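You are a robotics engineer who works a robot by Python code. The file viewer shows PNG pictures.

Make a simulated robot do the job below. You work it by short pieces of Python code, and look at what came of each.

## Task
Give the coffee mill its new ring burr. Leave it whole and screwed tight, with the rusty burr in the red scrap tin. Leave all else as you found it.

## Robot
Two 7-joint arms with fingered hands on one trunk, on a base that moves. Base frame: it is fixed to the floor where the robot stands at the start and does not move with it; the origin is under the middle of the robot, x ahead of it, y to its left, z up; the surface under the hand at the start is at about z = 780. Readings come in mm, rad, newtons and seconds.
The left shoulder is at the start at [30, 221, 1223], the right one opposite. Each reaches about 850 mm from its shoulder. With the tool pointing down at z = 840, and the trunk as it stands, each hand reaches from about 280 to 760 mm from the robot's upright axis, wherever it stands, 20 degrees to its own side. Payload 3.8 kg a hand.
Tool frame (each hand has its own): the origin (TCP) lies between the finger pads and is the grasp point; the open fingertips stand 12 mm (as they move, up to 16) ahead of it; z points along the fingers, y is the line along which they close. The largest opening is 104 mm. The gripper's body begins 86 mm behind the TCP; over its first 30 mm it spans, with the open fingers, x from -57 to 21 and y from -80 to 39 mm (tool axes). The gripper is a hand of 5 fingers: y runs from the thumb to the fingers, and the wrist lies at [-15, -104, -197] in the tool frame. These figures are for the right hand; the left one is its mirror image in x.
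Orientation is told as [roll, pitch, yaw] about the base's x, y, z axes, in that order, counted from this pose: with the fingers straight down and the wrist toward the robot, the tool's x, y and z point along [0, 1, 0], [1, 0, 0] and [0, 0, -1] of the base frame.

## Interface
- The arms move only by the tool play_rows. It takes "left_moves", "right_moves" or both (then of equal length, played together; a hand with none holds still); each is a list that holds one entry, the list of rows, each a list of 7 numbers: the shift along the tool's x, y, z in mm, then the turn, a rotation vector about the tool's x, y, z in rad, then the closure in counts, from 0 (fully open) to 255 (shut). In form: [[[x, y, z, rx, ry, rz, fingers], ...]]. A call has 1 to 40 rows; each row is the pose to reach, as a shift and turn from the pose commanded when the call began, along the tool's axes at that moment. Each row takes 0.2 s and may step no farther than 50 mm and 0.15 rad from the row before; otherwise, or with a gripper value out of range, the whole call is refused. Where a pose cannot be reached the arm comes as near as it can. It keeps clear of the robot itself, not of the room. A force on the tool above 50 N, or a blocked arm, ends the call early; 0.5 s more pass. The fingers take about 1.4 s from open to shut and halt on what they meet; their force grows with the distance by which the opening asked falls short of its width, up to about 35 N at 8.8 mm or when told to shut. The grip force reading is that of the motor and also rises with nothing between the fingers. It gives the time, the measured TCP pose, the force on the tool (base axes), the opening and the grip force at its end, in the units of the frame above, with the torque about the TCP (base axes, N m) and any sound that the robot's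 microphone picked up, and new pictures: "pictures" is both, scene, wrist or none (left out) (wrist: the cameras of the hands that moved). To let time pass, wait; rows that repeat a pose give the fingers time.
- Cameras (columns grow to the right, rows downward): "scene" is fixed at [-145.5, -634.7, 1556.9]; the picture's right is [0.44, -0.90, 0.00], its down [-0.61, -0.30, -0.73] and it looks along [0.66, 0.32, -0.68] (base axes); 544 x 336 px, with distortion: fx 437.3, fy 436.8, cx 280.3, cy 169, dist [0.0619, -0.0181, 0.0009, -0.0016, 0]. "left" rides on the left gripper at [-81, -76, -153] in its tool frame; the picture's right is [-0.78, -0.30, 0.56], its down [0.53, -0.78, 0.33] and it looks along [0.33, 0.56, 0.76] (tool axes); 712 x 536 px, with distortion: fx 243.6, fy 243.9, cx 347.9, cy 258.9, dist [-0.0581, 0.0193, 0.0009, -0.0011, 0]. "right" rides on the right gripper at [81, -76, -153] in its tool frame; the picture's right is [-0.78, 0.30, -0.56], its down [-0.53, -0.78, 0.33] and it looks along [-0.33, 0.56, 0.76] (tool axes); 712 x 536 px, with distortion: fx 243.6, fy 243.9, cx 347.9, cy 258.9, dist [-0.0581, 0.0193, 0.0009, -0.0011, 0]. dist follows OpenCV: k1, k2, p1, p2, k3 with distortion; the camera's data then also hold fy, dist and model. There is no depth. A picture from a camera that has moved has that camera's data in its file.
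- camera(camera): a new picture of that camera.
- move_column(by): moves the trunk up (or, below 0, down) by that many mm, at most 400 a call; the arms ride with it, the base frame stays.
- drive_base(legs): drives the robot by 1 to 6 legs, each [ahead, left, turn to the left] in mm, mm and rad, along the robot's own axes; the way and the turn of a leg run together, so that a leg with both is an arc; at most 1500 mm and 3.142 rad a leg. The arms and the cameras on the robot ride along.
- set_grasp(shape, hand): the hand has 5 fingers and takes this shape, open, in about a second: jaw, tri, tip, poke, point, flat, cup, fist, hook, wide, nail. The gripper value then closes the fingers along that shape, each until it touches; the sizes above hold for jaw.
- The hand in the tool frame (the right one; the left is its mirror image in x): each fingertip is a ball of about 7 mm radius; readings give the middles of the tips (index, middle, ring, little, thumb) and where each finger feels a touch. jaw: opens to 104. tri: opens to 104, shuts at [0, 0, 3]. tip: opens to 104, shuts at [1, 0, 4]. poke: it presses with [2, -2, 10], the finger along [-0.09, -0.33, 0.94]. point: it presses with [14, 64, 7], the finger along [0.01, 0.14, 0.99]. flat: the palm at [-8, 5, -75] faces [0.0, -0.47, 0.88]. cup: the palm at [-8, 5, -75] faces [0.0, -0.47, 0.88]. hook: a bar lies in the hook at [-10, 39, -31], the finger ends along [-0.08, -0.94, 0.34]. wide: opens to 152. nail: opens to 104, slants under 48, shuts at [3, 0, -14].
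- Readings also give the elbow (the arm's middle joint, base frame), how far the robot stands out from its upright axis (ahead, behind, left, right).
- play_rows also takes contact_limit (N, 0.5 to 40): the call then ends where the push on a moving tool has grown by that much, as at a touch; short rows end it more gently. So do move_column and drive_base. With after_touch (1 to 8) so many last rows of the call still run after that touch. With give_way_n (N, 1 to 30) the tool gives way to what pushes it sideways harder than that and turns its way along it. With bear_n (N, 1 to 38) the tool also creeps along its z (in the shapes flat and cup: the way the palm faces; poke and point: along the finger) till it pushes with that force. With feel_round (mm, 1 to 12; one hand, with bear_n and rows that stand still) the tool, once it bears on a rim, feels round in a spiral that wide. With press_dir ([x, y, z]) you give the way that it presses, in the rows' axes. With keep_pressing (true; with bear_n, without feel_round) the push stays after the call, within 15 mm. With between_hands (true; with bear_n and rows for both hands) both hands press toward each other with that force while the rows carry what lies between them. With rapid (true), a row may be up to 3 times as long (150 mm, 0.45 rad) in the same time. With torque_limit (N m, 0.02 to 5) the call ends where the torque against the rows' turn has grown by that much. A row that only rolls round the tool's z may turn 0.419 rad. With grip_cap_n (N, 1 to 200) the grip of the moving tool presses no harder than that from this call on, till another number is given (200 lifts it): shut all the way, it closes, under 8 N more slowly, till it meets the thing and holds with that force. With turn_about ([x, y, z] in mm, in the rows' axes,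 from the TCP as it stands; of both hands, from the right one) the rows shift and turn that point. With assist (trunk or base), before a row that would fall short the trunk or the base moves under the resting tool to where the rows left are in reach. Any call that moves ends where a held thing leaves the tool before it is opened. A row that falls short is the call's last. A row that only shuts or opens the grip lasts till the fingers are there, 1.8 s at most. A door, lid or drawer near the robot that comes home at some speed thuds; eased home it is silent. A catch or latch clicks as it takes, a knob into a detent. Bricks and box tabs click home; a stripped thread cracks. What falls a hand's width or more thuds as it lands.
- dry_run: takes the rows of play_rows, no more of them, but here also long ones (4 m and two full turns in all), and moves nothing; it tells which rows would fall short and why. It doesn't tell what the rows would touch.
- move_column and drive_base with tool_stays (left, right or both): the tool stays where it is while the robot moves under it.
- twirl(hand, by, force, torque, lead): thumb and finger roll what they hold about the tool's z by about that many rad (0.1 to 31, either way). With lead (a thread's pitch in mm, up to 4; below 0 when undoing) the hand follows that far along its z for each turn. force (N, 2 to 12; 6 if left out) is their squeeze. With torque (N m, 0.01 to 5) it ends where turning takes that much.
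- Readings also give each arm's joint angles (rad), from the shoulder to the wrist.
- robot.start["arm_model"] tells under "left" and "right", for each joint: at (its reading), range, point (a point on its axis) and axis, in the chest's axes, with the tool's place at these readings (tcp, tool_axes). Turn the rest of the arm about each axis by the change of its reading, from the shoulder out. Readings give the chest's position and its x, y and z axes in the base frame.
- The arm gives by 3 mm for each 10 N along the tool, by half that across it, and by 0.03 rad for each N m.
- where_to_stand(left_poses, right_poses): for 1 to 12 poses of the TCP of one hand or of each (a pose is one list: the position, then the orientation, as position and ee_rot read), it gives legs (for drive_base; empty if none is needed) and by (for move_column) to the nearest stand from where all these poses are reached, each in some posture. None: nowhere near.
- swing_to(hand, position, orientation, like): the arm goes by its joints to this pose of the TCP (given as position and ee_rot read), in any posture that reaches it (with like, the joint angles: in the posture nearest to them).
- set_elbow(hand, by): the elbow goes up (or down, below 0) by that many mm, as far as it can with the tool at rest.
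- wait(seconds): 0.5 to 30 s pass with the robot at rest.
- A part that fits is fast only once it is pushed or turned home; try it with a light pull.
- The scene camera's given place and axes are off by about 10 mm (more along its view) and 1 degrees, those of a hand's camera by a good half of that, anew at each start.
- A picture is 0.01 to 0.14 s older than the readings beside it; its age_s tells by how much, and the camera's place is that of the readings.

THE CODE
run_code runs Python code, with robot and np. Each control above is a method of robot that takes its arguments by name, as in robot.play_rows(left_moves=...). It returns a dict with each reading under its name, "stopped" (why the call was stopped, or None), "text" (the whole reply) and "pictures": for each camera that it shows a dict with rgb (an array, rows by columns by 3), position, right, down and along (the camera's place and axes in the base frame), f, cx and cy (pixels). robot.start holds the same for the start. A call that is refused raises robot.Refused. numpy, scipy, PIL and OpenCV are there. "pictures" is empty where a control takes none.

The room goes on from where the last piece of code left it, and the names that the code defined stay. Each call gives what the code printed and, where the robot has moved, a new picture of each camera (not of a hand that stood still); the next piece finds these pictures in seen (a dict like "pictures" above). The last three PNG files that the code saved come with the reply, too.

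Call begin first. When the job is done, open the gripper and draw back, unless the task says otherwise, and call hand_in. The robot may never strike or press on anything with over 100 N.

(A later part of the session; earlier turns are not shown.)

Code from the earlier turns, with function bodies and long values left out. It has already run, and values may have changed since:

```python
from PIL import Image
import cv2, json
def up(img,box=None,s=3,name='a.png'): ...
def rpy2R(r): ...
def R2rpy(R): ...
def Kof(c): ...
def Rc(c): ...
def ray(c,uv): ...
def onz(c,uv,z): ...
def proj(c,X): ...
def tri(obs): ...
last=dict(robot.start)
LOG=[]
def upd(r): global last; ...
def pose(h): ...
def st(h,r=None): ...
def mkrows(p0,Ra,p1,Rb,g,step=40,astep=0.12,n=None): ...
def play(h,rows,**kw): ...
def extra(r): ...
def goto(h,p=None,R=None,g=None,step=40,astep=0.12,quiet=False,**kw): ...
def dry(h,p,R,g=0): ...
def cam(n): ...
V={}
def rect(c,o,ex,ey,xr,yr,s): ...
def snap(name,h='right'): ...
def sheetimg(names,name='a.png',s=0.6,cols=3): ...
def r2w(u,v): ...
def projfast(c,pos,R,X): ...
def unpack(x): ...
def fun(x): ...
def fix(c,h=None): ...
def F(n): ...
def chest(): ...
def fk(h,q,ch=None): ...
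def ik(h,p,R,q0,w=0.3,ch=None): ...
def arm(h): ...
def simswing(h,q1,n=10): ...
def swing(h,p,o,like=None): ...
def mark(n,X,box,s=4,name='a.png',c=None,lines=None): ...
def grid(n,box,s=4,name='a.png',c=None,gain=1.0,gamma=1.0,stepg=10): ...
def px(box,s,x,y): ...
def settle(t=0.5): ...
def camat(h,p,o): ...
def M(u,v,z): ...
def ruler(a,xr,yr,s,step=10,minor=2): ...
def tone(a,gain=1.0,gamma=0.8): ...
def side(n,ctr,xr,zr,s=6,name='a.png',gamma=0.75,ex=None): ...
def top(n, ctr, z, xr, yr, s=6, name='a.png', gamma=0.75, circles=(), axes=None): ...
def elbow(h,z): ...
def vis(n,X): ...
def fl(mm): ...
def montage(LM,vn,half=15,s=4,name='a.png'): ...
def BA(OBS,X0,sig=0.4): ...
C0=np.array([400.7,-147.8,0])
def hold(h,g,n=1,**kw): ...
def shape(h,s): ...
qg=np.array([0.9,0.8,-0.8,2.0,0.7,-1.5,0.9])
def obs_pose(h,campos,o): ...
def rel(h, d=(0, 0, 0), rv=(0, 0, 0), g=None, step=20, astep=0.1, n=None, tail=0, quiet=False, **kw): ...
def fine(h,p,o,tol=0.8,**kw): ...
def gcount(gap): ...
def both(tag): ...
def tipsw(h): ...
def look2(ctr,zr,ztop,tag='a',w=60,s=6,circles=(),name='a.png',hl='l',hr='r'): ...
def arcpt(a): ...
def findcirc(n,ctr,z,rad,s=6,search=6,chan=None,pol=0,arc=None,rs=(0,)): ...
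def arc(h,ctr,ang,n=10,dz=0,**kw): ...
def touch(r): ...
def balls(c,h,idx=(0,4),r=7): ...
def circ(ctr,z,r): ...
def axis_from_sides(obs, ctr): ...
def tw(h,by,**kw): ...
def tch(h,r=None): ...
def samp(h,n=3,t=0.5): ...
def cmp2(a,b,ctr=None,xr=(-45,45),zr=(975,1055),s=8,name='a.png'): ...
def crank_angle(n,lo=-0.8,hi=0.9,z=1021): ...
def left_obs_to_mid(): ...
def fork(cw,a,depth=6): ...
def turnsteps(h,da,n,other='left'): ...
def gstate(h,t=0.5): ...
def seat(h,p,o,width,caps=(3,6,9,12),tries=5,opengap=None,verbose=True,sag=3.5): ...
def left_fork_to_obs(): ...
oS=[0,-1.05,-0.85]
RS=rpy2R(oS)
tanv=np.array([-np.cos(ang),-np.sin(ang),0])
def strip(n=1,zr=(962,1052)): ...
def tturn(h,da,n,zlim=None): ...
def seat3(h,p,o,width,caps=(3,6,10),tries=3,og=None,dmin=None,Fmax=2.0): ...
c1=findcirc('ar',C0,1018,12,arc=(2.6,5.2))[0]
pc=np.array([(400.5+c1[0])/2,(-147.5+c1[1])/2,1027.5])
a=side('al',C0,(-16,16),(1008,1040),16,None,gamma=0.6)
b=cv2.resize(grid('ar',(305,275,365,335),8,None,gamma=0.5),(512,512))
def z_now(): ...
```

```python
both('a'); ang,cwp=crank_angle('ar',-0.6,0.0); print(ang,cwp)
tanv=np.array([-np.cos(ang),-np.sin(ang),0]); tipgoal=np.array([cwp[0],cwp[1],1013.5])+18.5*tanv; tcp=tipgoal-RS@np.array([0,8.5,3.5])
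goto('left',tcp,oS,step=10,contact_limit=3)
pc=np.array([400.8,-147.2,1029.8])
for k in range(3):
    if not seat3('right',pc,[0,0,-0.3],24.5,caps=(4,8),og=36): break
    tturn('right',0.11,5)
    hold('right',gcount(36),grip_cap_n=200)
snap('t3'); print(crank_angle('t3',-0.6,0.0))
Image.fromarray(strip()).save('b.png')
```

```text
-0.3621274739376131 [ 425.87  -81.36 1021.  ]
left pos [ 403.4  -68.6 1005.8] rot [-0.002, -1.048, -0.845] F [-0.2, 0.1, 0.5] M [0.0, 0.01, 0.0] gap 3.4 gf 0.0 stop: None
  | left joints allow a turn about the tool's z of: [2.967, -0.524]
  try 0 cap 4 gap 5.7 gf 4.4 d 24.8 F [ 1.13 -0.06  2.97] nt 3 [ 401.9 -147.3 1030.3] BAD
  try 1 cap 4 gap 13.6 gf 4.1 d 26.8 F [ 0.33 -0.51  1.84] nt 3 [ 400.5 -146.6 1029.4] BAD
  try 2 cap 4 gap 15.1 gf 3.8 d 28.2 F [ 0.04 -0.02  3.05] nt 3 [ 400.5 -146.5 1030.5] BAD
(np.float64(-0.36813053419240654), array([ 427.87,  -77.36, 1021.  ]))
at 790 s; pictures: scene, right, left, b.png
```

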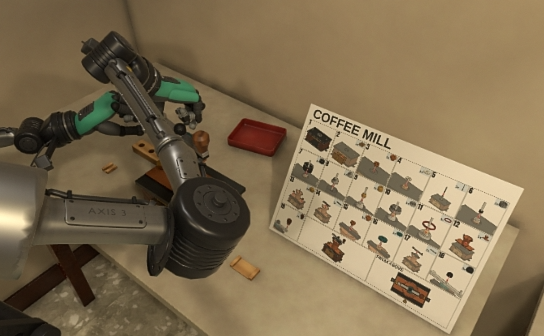

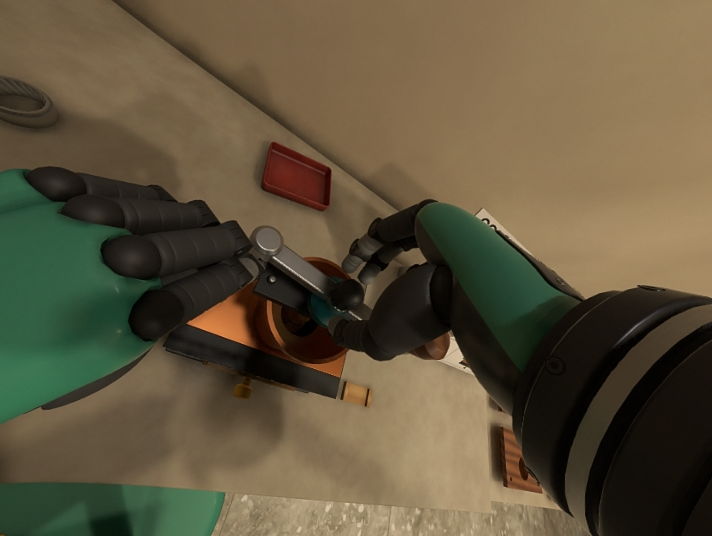

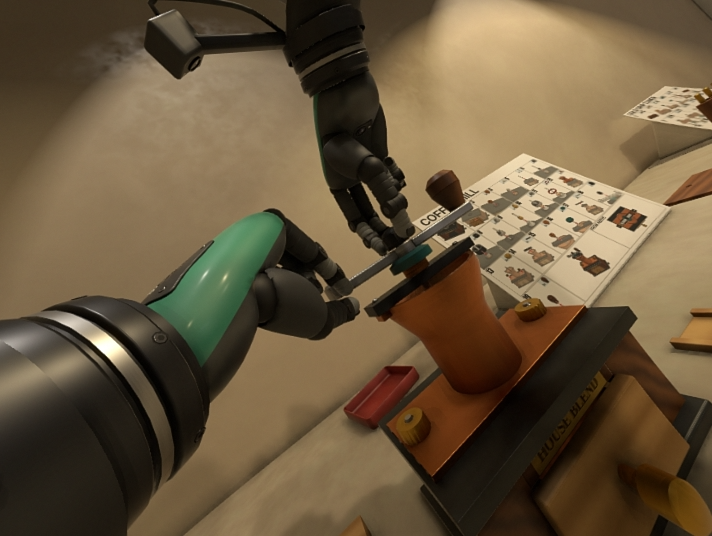

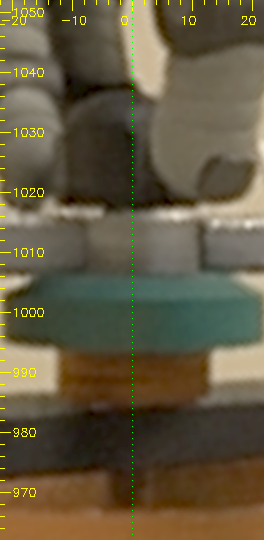

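```python
rel('right',[0,0,55],quiet=True); hold('right',gcount(50))
kn=np.array([374.5,-217.5,1049])
goto('right',kn+[0,0,40],[0,0,-0.3]); settle(); both('a')
k1=findcirc('ar',kn,1051,16,search=7); k2=findcirc('ar',kn,1058,9.5,search=7,rs=(-1,0,1)); print(k1,k2)
a=top('ar',kn,1051,(-40,40),(-40,40),7,None,circles=[16]); b=side('al',kn,(-40,40),(1000,1080),7,None); Image.fromarray(np.hstack([a,b])).save('a.png')
```

```text
right pos [ 374.1 -220.1 1087.4] rot [0.002, 0.001, -0.298] F [-0.4, 0.2, 0.0] M [-0.04, -0.01, 0.01] gap 49.5 gf 0.0 stop: None
  | right joints allow a turn about the tool's z of: [1.745, -4.014]
(array([ 373.75, -215.25, 1051.  ]), 16, np.float64(0.8294464786574897)) (array([ 373.75, -215.5 , 1058.  ]), 9.5, np.float64(0.6276578524761522))
at 794 s; pictures: scene, right, a.png
```

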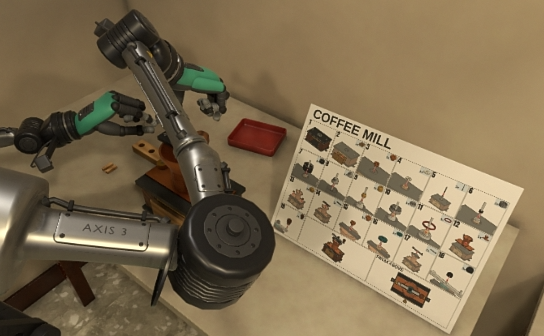

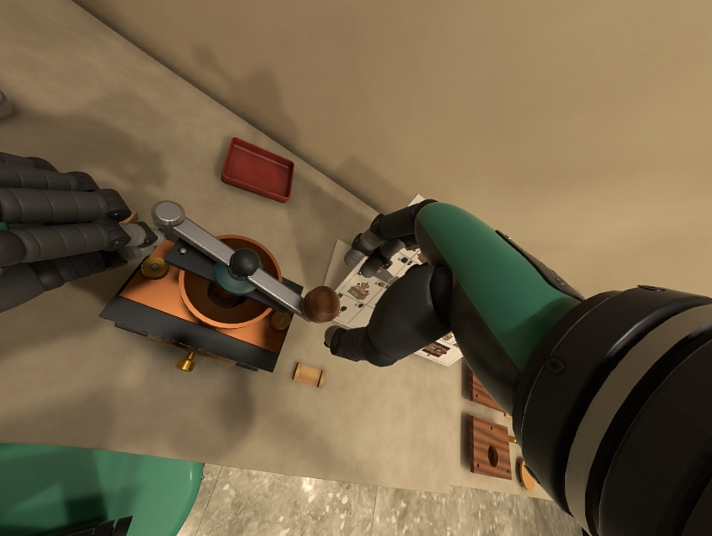

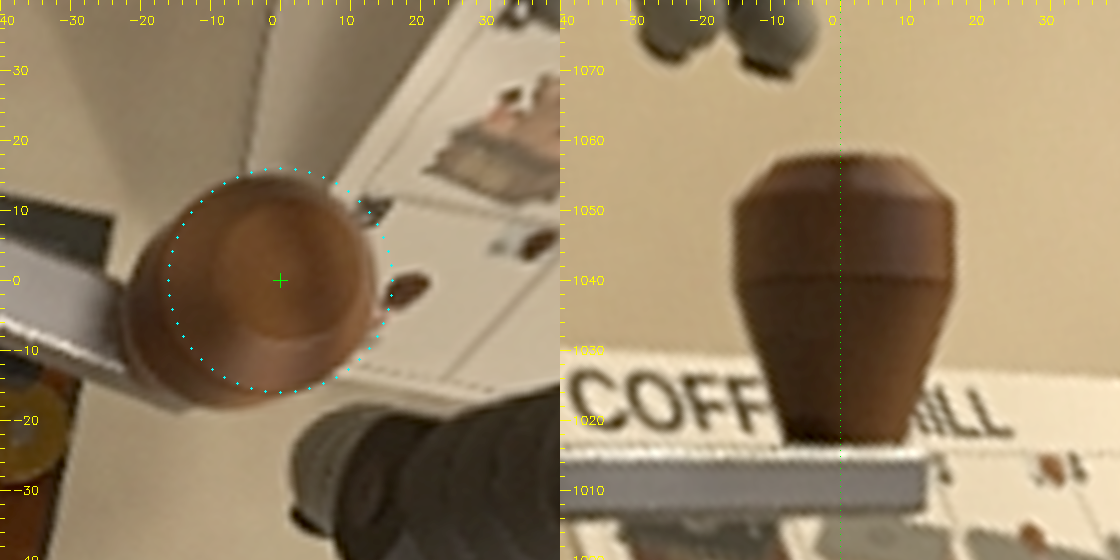

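```python
kn=np.array([373.4,-216.2,1048.5])
goto('right',kn+[0,0,20],[0,0,-0.3],quiet=True)
if seat3('right',kn,[0,0,-0.3],32,caps=(3,6,10),og=44,tries=2):
    for i in range(3):
        r=rel('right',[0,0,2],quiet=True,tail=2); print(r['right_position'],'F',r['right_mean force'],r['right_finger_gap'],r['stopped'])
        if r['right_mean force'][2]<-3: break
snap('al','left'); side('al',(kn+C0)/2,(-80,60),(985,1080),7,'a.png');
```

```text
try 0 cap 3 gap 23.3 gf 2.4 d 40.7 F [0.24 0.36 0.12] nt 3 [ 372.3 -215.9 1050.5] ok
  try 0 cap 6 gap 22.5 gf 5.8 d 40.9 F [0.42 0.05 0.29] nt 3 [ 372.3 -215.9 1050.6] ok
  try 0 cap 10 gap 22.9 gf 10.6 d 40.5 F [-0.13  0.21 -0.1 ] nt 3 [ 372.3 -216.  1050.5] ok
[374.5, -215.7, 1052.0] F [0.1, 0.81, -0.93] 22.8 None
[373.2, -217.3, 1053.1] F [-0.49, 1.42, -1.74] 22.8 None
[374.3, -215.2, 1055.3] F [0.2, 1.2, -2.39] 22.6 None
at 805 s; pictures: scene, right, a.png
```

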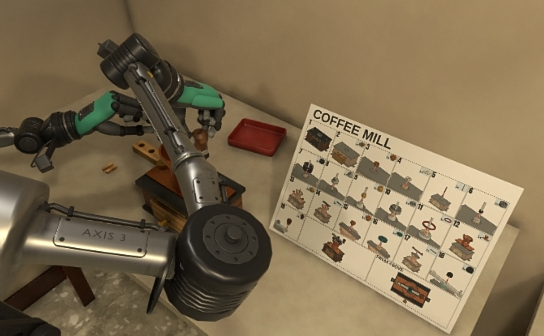

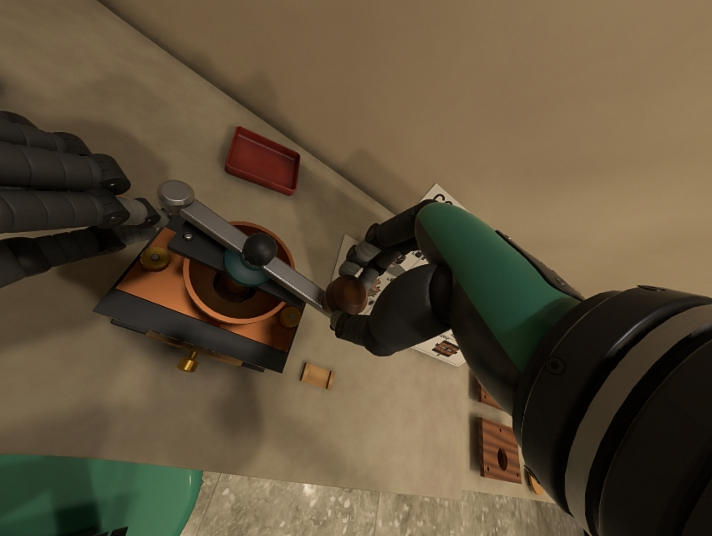

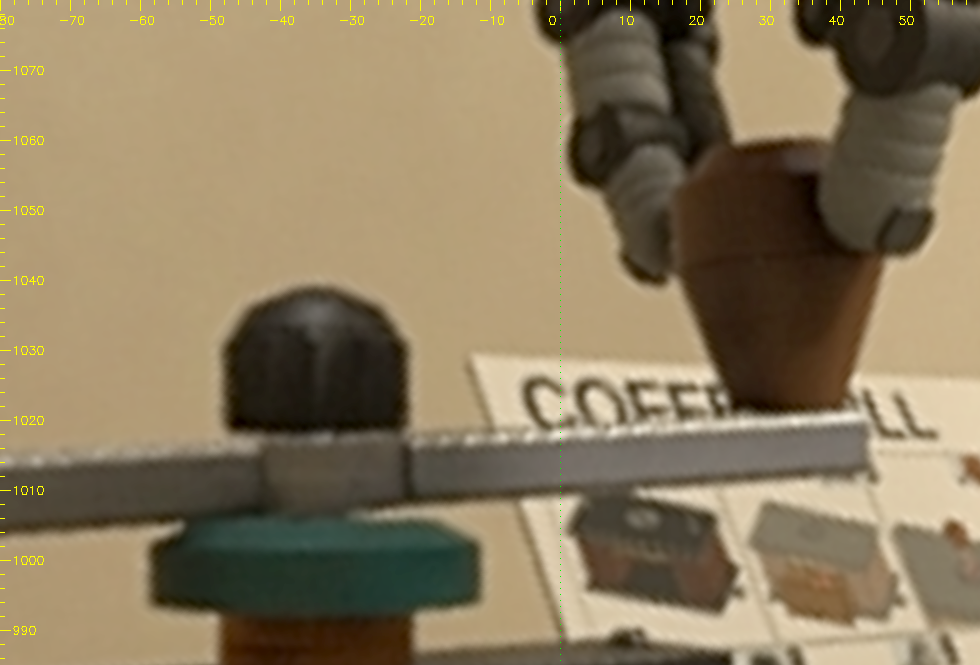

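```python
rel('right',[0,0,-5.5],quiet=True); hold('right',gcount(46),grip_cap_n=200); rel('right',[0,0,45],quiet=True)
shape('right','tip'); hold('right',gcount(36))
goto('right',[400.6,-147.3,1090],[0,0,-0.25],quiet=True); settle(); both('a'); print(crank_angle('ar',-0.6,0.0))
c1=findcirc('ar',C0,1018,12,arc=(2.6,5.2))[0]; print(c1)
ims=[strip(zr=(995,1052))]
pc=np.array([400.6,-147.3,1028.0])
def stroke(h,p,y0,da,gap,og,n=6):
    hold(h,gcount(og)); goto(h,p,[0,0,y0],quiet=True,step=10,astep=0.14); settle(); d=np.array(p)-pose(h)[0]
    if np.linalg.norm(d)>1.2: rel(h,d*0.7,quiet=True)
    hold(h,gcount(gap+5)); hold(h,gcount(gap))
    r=rel(h,rv=[0,0,da],astep=0.14,quiet=True,tail=2); o='left' if h=='right' else 'right'
    print('yaw %.2f'%r[h+'_ee_rot'][2],r[h+'_position'],'Mz',r[h+'_moment'][2],'gap',r[h+'_finger_gap'],'gf',r[h+'_grip_force'],'F',r.get(h+'_mean force'),'oF',r.get(o+'_mean force'),r['stopped'] or '',[l for l in r['text'].split('\n') if not l.startswith(('time_s','left','right','trunk travel','robot x','stands out','chest'))])
    hold(h,gcount(og)); return r
for k in range(6):
    stroke('right',pc,-0.25,1.25,21.5,35)
    if k%2: ims.append(strip(zr=(995,1052)))
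Image.fromarray(np.hstack(ims)).save('a.png')
```

```text
(np.float64(-0.4086465950106647), array([ 430.12,  -79.86, 1021.  ]))
[ 402.45 -145.55 1018.  ]
yaw 1.00 [401.4, -148.1, 1029.5] Mz -0.04 gap 22.4 gf 3.0 F [3.26, -1.78, 3.22] oF [-0.82, 0.17, 0.15]  []
yaw 1.00 [400.6, -146.8, 1029.7] Mz 0.02 gap 19.5 gf 0.6 F [3.25, -0.74, 2.75] oF [-0.79, -0.13, -0.19]  []
yaw 1.00 [401.7, -148.2, 1028.3] Mz -0.02 gap 18.8 gf 1.3 F [3.72, -1.0, 4.22] oF [-0.87, 0.57, 0.2]  []
yaw 1.00 [401.8, -146.8, 1029.1] Mz -0.03 gap 21.4 gf 0.3 F [2.36, -1.28, 3.76] oF [-0.05, -0.06, 0.03]  []
yaw 1.00 [400.8, -146.5, 1028.0] Mz -0.02 gap 22.9 gf 2.6 F [2.45, -1.46, 2.58] oF [-1.05, 0.76, 0.05]  []
yaw 1.90 [401.1, -147.2, 1029.1] Mz -0.07 gap 19.9 gf 1.2 F [2.3, 1.2, 2.91] oF [-0.26, 0.37, 0.4]  []
at 875 s; pictures: scene, right, a.png
```

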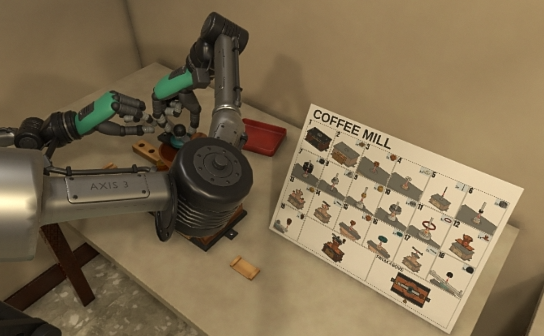

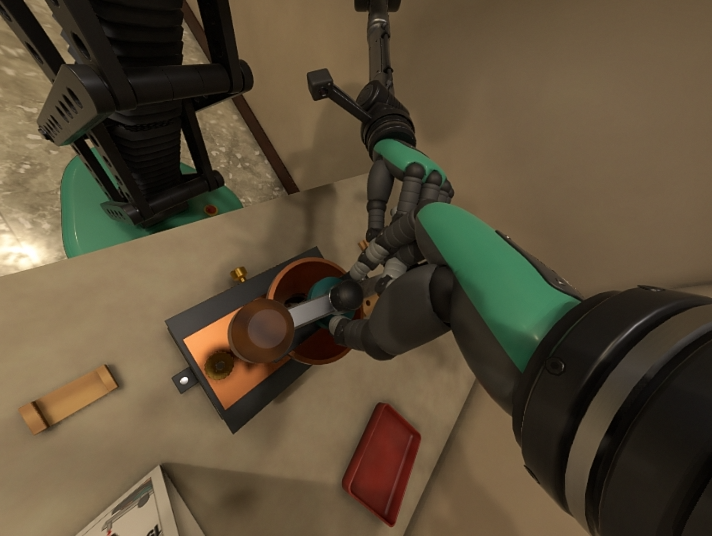

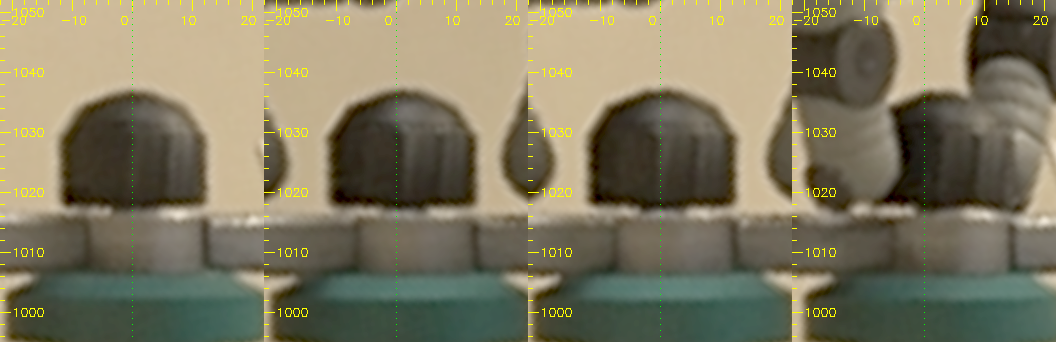

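```python
print([l for t in LOG[-14:] for l in t.split('\n') if l.startswith('stopped') or 'out of reach' in l])
_goto=goto
def goto(h,p=None,R=None,g=None,**kw):
    if p is None: p=pose(h)[0]
    if R is None: R=pose(h)[1]
    for k in range(3):
        r=_goto(h,p,R,g,**kw)
        if r['stopped'] and 'held thing left' in r['stopped'] and last[h+'_grip_force']<0.5 and not HOLD.get(h): print('  (false held-thing stop, going on)'); continue
        break
    if r['stopped'] or 'out of reach' in r['text']:
        print('  !!',r['stopped'],[l for l in r['text'].split('\n') if 'out of reach' in l])
        if 'contact_limit' not in kw: raise RuntimeError('move stopped')
    return r
HOLD={}
rel('right',[0,0,55],quiet=True); goto('right',[400.6,-147.3,1085],[0,0,-0.3],astep=0.14); arm('right')
rel('left',8*tanv,quiet=True)
shape('right','tri'); hold('right',gcount(36)); goto('right',[400.6,-147.3,1056],[0,0,-0.3],quiet=True); settle(); both('a'); ang,cwp=crank_angle('ar',-0.6,0.0)
c1=findcirc('ar',C0,1018,12,arc=(2.6,5.2))[0]; print(c1,ang)
pc=np.array([(400.5+c1[0])/2,(-147.5+c1[1])/2,1027.8])
if seat3('right',pc,[0,0,-0.3],24.5,caps=(3,6,9)):
    for i in range(12):
        r=rel('left',-2.5*tanv,quiet=True,tail=2); T=tch('right') or []
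        print(i,'LF',r['left_mean force'],'RF',r['right_mean force'],'Mz',r['right_moment'][2],'gap',r['right_finger_gap'],'gf',r['right_grip_force'],r['right_position'],sum(x is not None for x in T),r['stopped'] or '')
        if np.linalg.norm(r['left_mean force'])>7 or np.linalg.norm(r['right_mean force'])>8: break
    both('a'); print(crank_angle('ar',-0.8,0.0))
```

```text
['stopped in row 4 (right hand): the held thing left the tool; the commanded pose is now the measured one']
right pos [ 402.2 -146.6 1084. ] rot [-0.003, -0.005, -0.301] F [0.8, -0.1, 0.3] M [-0.03, 0.02, -0.01] gap 30.5 gf 0.0 stop: None
  | right joints allow a turn about the tool's z of: [1.745, -4.014]
right q [1.087, 0.78, -1.052, 2.061, 0.661, -1.73, 1.302] elbow [142.7, -406.9, 1193.5]
[ 397.7  -148.05 1018.  ] -0.3725242755348462
  try 0 cap 3 gap 20.0 gf 3.1 d 32.8 F [-0.05 -0.19  0.31] nt 3 [ 399.7 -148.4 1027.3] ok
  try 0 cap 6 gap 18.6 gf 6.0 d 32.8 F [ 0.52  0.34 -0.14] nt 3 [ 399.8 -148.4 1027.4] ok
  try 0 cap 9 gap 17.5 gf 9.3 d 32.0 F [-0.02  0.12  0.01] nt 3 [ 399.8 -148.3 1027.3] ok
0 LF [0.27, -0.36, -0.34] RF [0.39, 0.45, 0.31] Mz -0.01 gap 17.4 gf 9.5 [399.8, -148.3, 1027.4] 3 
1 LF [0.12, 0.53, -0.08] RF [0.19, 0.05, -0.26] Mz 0.01 gap 17.4 gf 8.9 [399.8, -148.3, 1027.3] 3 
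2 LF [0.31, 0.14, -0.05] RF [0.4, 1.09, -0.14] Mz 0.0 gap 18.0 gf 9.4 [399.8, -148.1, 1027.3] 3 
3 LF [0.01, 0.24, 0.07] RF [-0.33, 0.65, 1.39] Mz 0.02 gap 17.1 gf 9.0 [399.5, -147.7, 1028.1] 3 
4 LF [0.07, 0.52, 0.11] RF [-0.41, 0.11, 0.57] Mz -0.02 gap 16.8 gf 8.6 [399.5, -148.0, 1027.8] 3 
5 LF [-0.12, -0.11, -0.51] RF [-0.71, 0.58, 1.73] Mz 0.03 gap 16.6 gf 9.3 [399.3, -148.0, 1028.1] 0 
6 LF [-0.17, 0.0, -0.02] RF [-0.57, 0.28, 1.86] Mz 0.01 gap 16.6 gf 8.6 [399.4, -148.0, 1028.2] 0 
7 LF [-0.14, 0.12, -0.2] RF [-0.75, 0.62, 1.58] Mz -0.02 gap 16.4 gf 8.8 [399.6, -147.9, 1027.7] 3 
8 LF [-0.13, 0.31, -0.08] RF [-0.1, 0.44, 1.03] Mz -0.03 gap 16.2 gf 9.3 [398.6, -147.2, 1026.6] 3 
9 LF [-0.04, 0.54, -0.24] RF [0.27, 0.08, 0.81] Mz -0.03 gap 16.2 gf 9.1 [398.6, -147.2, 1026.6] 0 
10 LF [0.06, -0.34, 0.02] RF [0.54, 1.63, 0.88] Mz -0.05 gap 14.1 gf 7.1 [399.0, -146.4, 1027.7] 3 
11 LF [-0.14, 0.56, 0.35] RF [0.28, 2.62, 2.72] Mz -0.03 gap 12.4 gf 9.1 [398.4, -146.3, 1028.8] 3 
(np.float64(-0.28464737033244375), array([ 422.04,  -74.86, 1021.  ]))
at 901 s; pictures: scene, right, left
```

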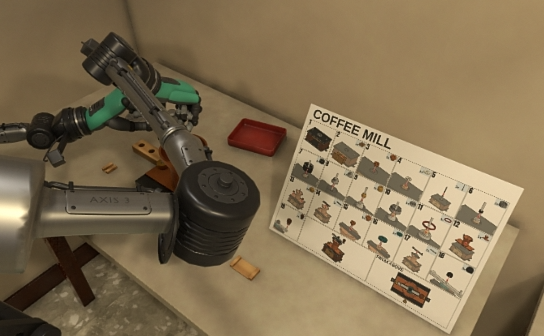

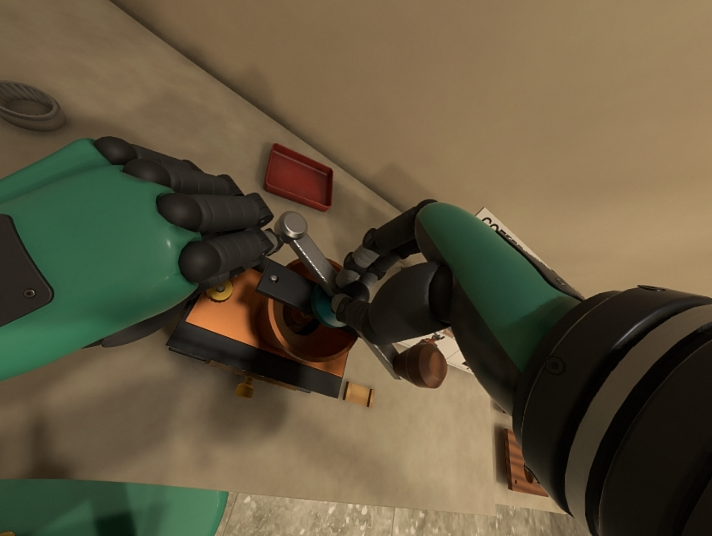

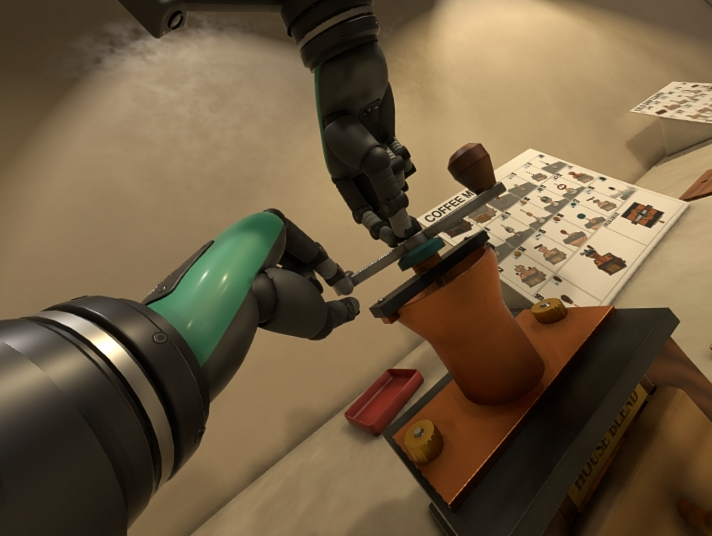

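```python
hold('right',gcount(42),grip_cap_n=200); rel('right',[0,0,60],quiet=True); hold('right',gcount(48))
rel('left',-60*RS[:,2]+20*tanv,quiet=True); settle(); both('a')
ang,cwp=crank_angle('ar',-0.9,-0.4); print(ang,cwp)
def knobpos(a): return C0+np.array([74.5*np.sin(a),-74.5*np.cos(a),1048.5])
goto('right',knobpos(ang)+[0,0,40],[0,0,-0.5]); settle(); both('a')
k1=findcirc('ar',knobpos(ang),1051,16,search=7); print(k1,knobpos(ang))
top('ar',k1[0],1051,(-40,40),(-30,30),6,'a.png',circles=[16]);
```

```text
-0.6853195221421942 [ 446.68  -91.55 1021.  ]
right pos [ 352.6 -205.7 1090.6] rot [0.0, 0.004, -0.504] F [0.5, -0.3, -0.4] M [0.03, 0.0, 0.01] gap 47.7 gf 0.1 stop: None
  | right joints allow a turn about the tool's z of: [1.396, -4.363]
(array([ 351.05, -204.23, 1051.  ]), 16, np.float64(0.8869400518758456)) [ 353.55 -205.48 1048.5 ]
at 914 s; pictures: scene, right, left, a.png
```

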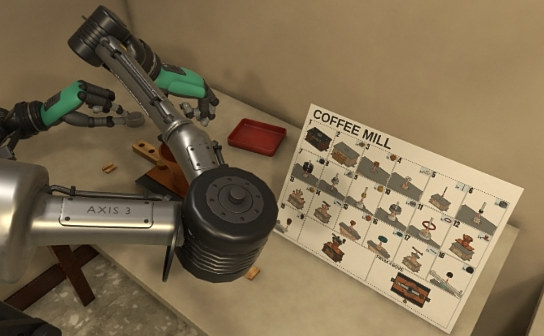

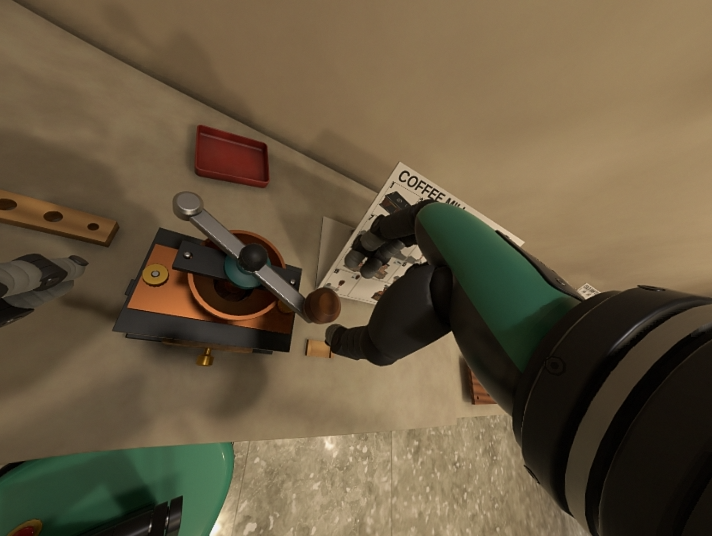

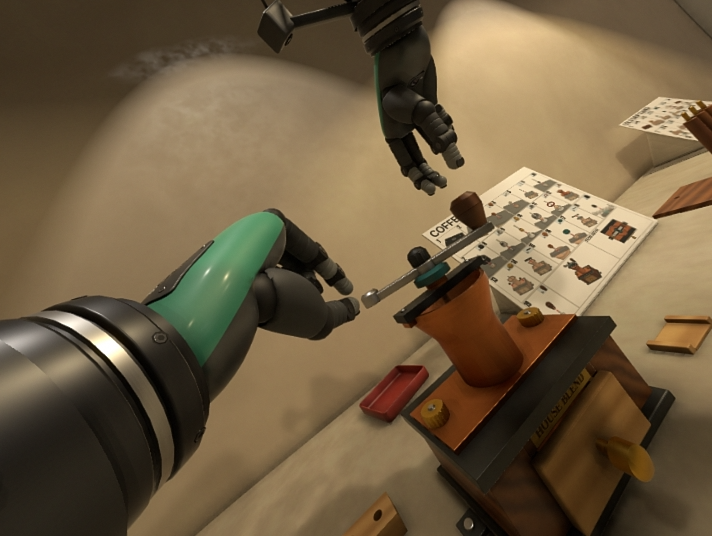

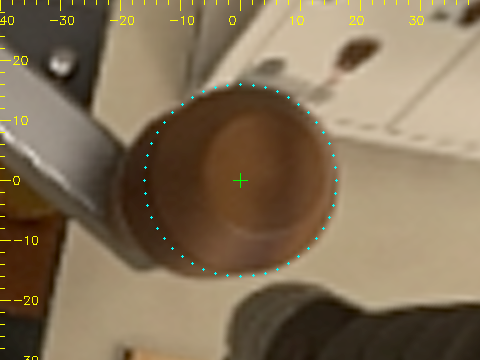

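```python
for h in ('left','right'):
    print(h, pose(h))
print(last['text'])
```

```text
left (array([ 370.4,  -29.2, 1037.3]), array([[ 0.75,  0.33,  0.57],
       [ 0.66, -0.37, -0.65],
       [-0.  ,  0.87, -0.5 ]]))
right (array([ 352.5, -205.8, 1090.4]), array([[ 0.48,  0.88, -0.  ],
       [ 0.88, -0.48,  0.  ],
       [ 0.  , -0.  , -1.  ]]))
taken
at 914 s; pictures: none, as the robot has not moved
```

```python
both('s0')
r=robot.camera(camera='scene'); V['s0s']=r['pictures']['scene']
Image.fromarray(V['s0r']['rgb']).resize((1068,804),Image.LANCZOS).save('a.png')
Image.fromarray(V['s0l']['rgb']).resize((1068,804),Image.LANCZOS).save('b.png')
Image.fromarray(V['s0s']['rgb']).resize((1088,672),Image.LANCZOS).save('c.png')
print(qg)
```

```text
[ 0.9  0.8 -0.8  2.   0.7 -1.5  0.9]
at 914 s; pictures: a.png, b.png, c.png
```

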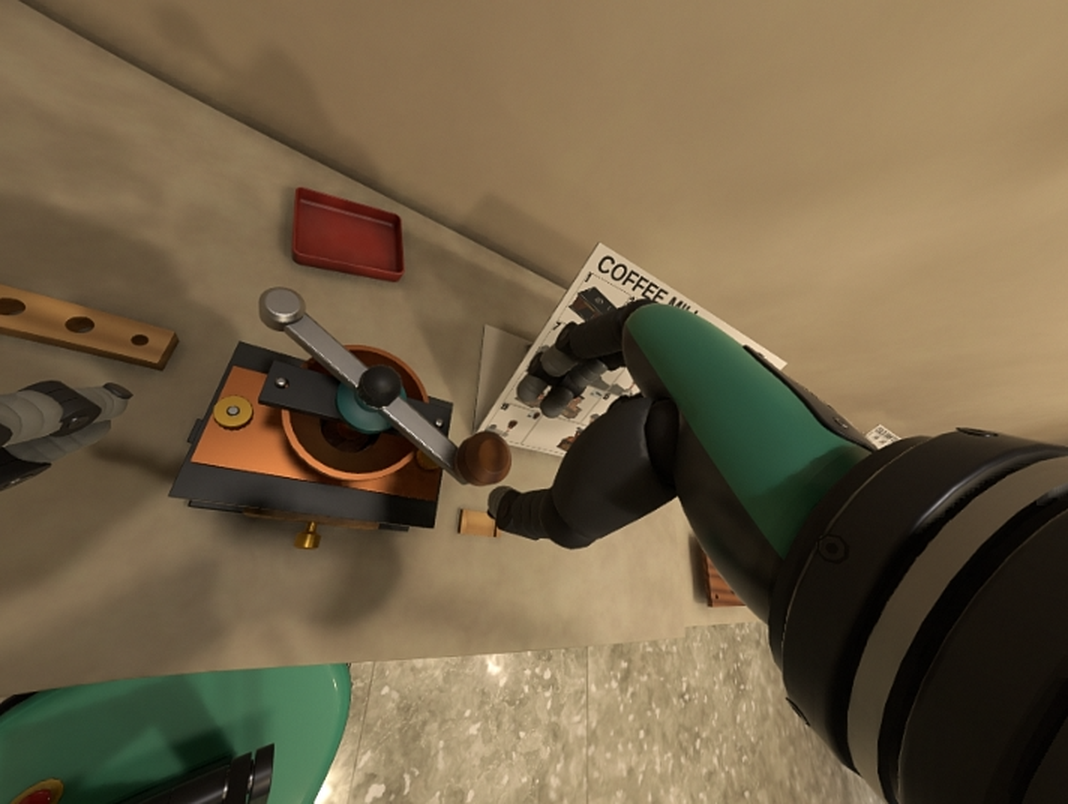

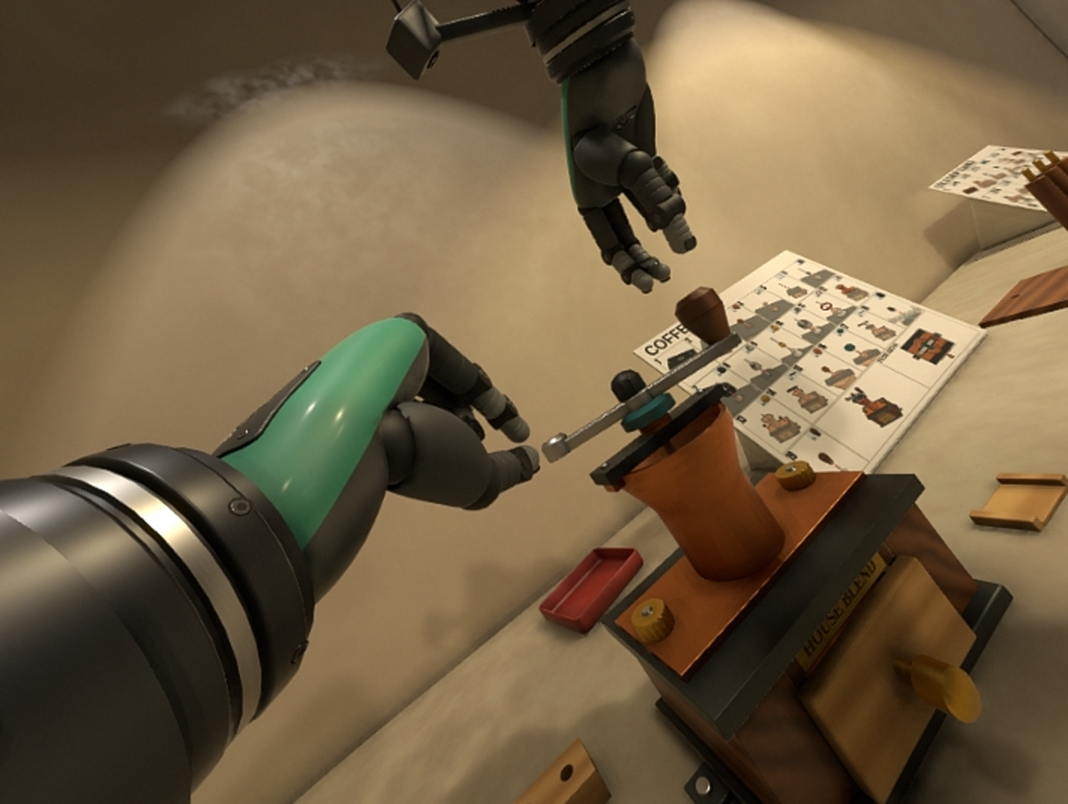

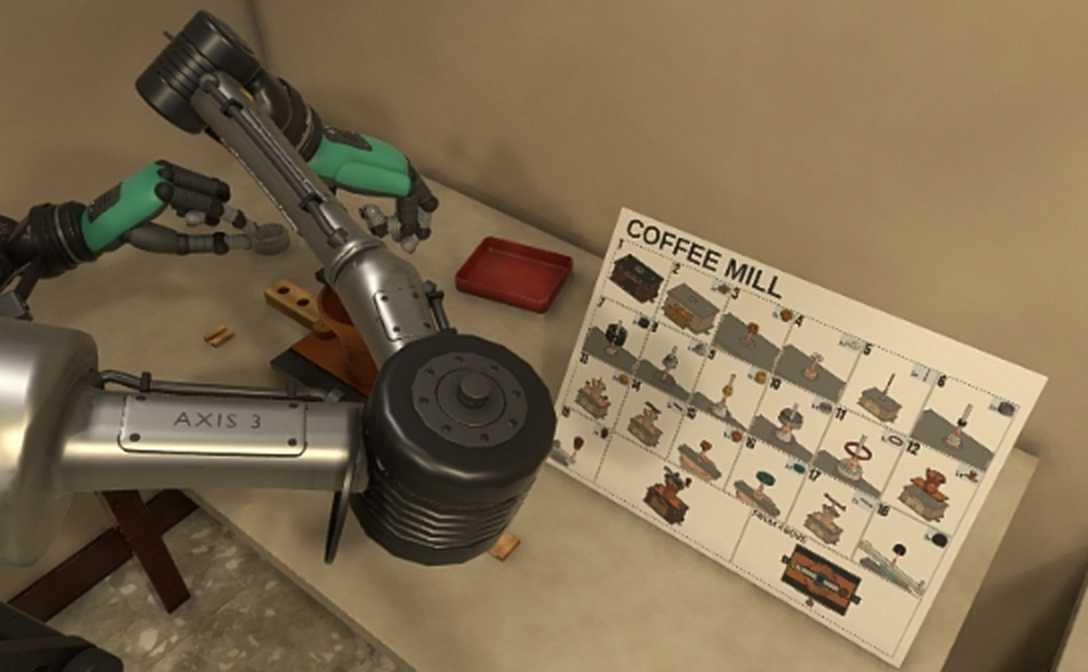

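```python
sheetimg(['s1','s2','s3','s4','s5','c0'],'a.png',0.7)
sheetimg(['c1','c2','c3','c4','c5','c6'],'b.png',0.7)
```

```text
at 914 s; pictures: a.png, b.png
```

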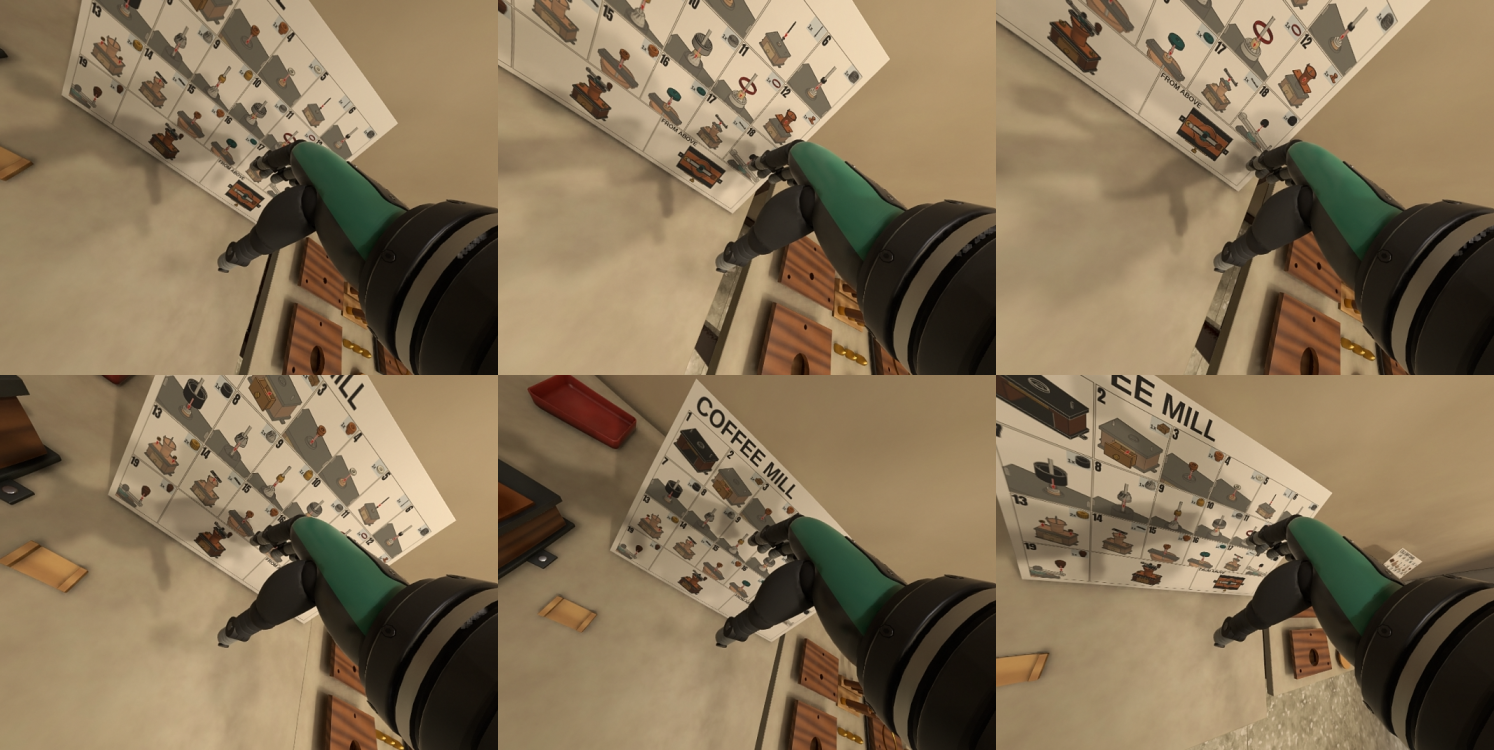

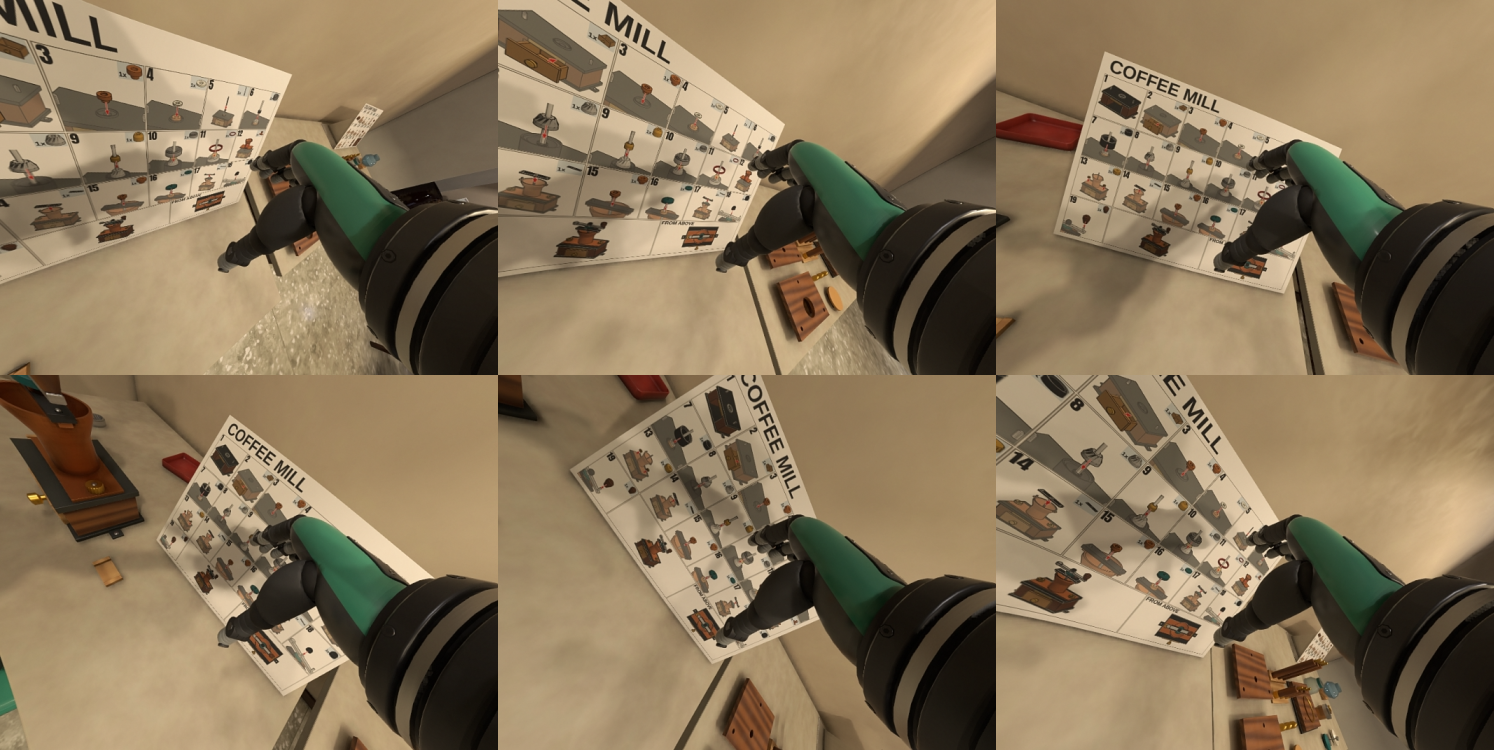

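```python
def crop(n,box,s):
    im=Image.fromarray(np.asarray(V[n]['rgb']).astype(np.uint8)).crop(box); return np.array(im.resize((int(im.width*s),int(im.height*s)),Image.LANCZOS))
Image.fromarray(crop('c0',(0,20,400,300),3.6)).save('a.png')
Image.fromarray(crop('c2',(0,60,400,330),3.6)).save('b.png')
Image.fromarray(crop('s3',(140,0,560,260),3.5)).save('c.png')
```

```text
at 914 s; pictures: a.png, b.png, c.png
```

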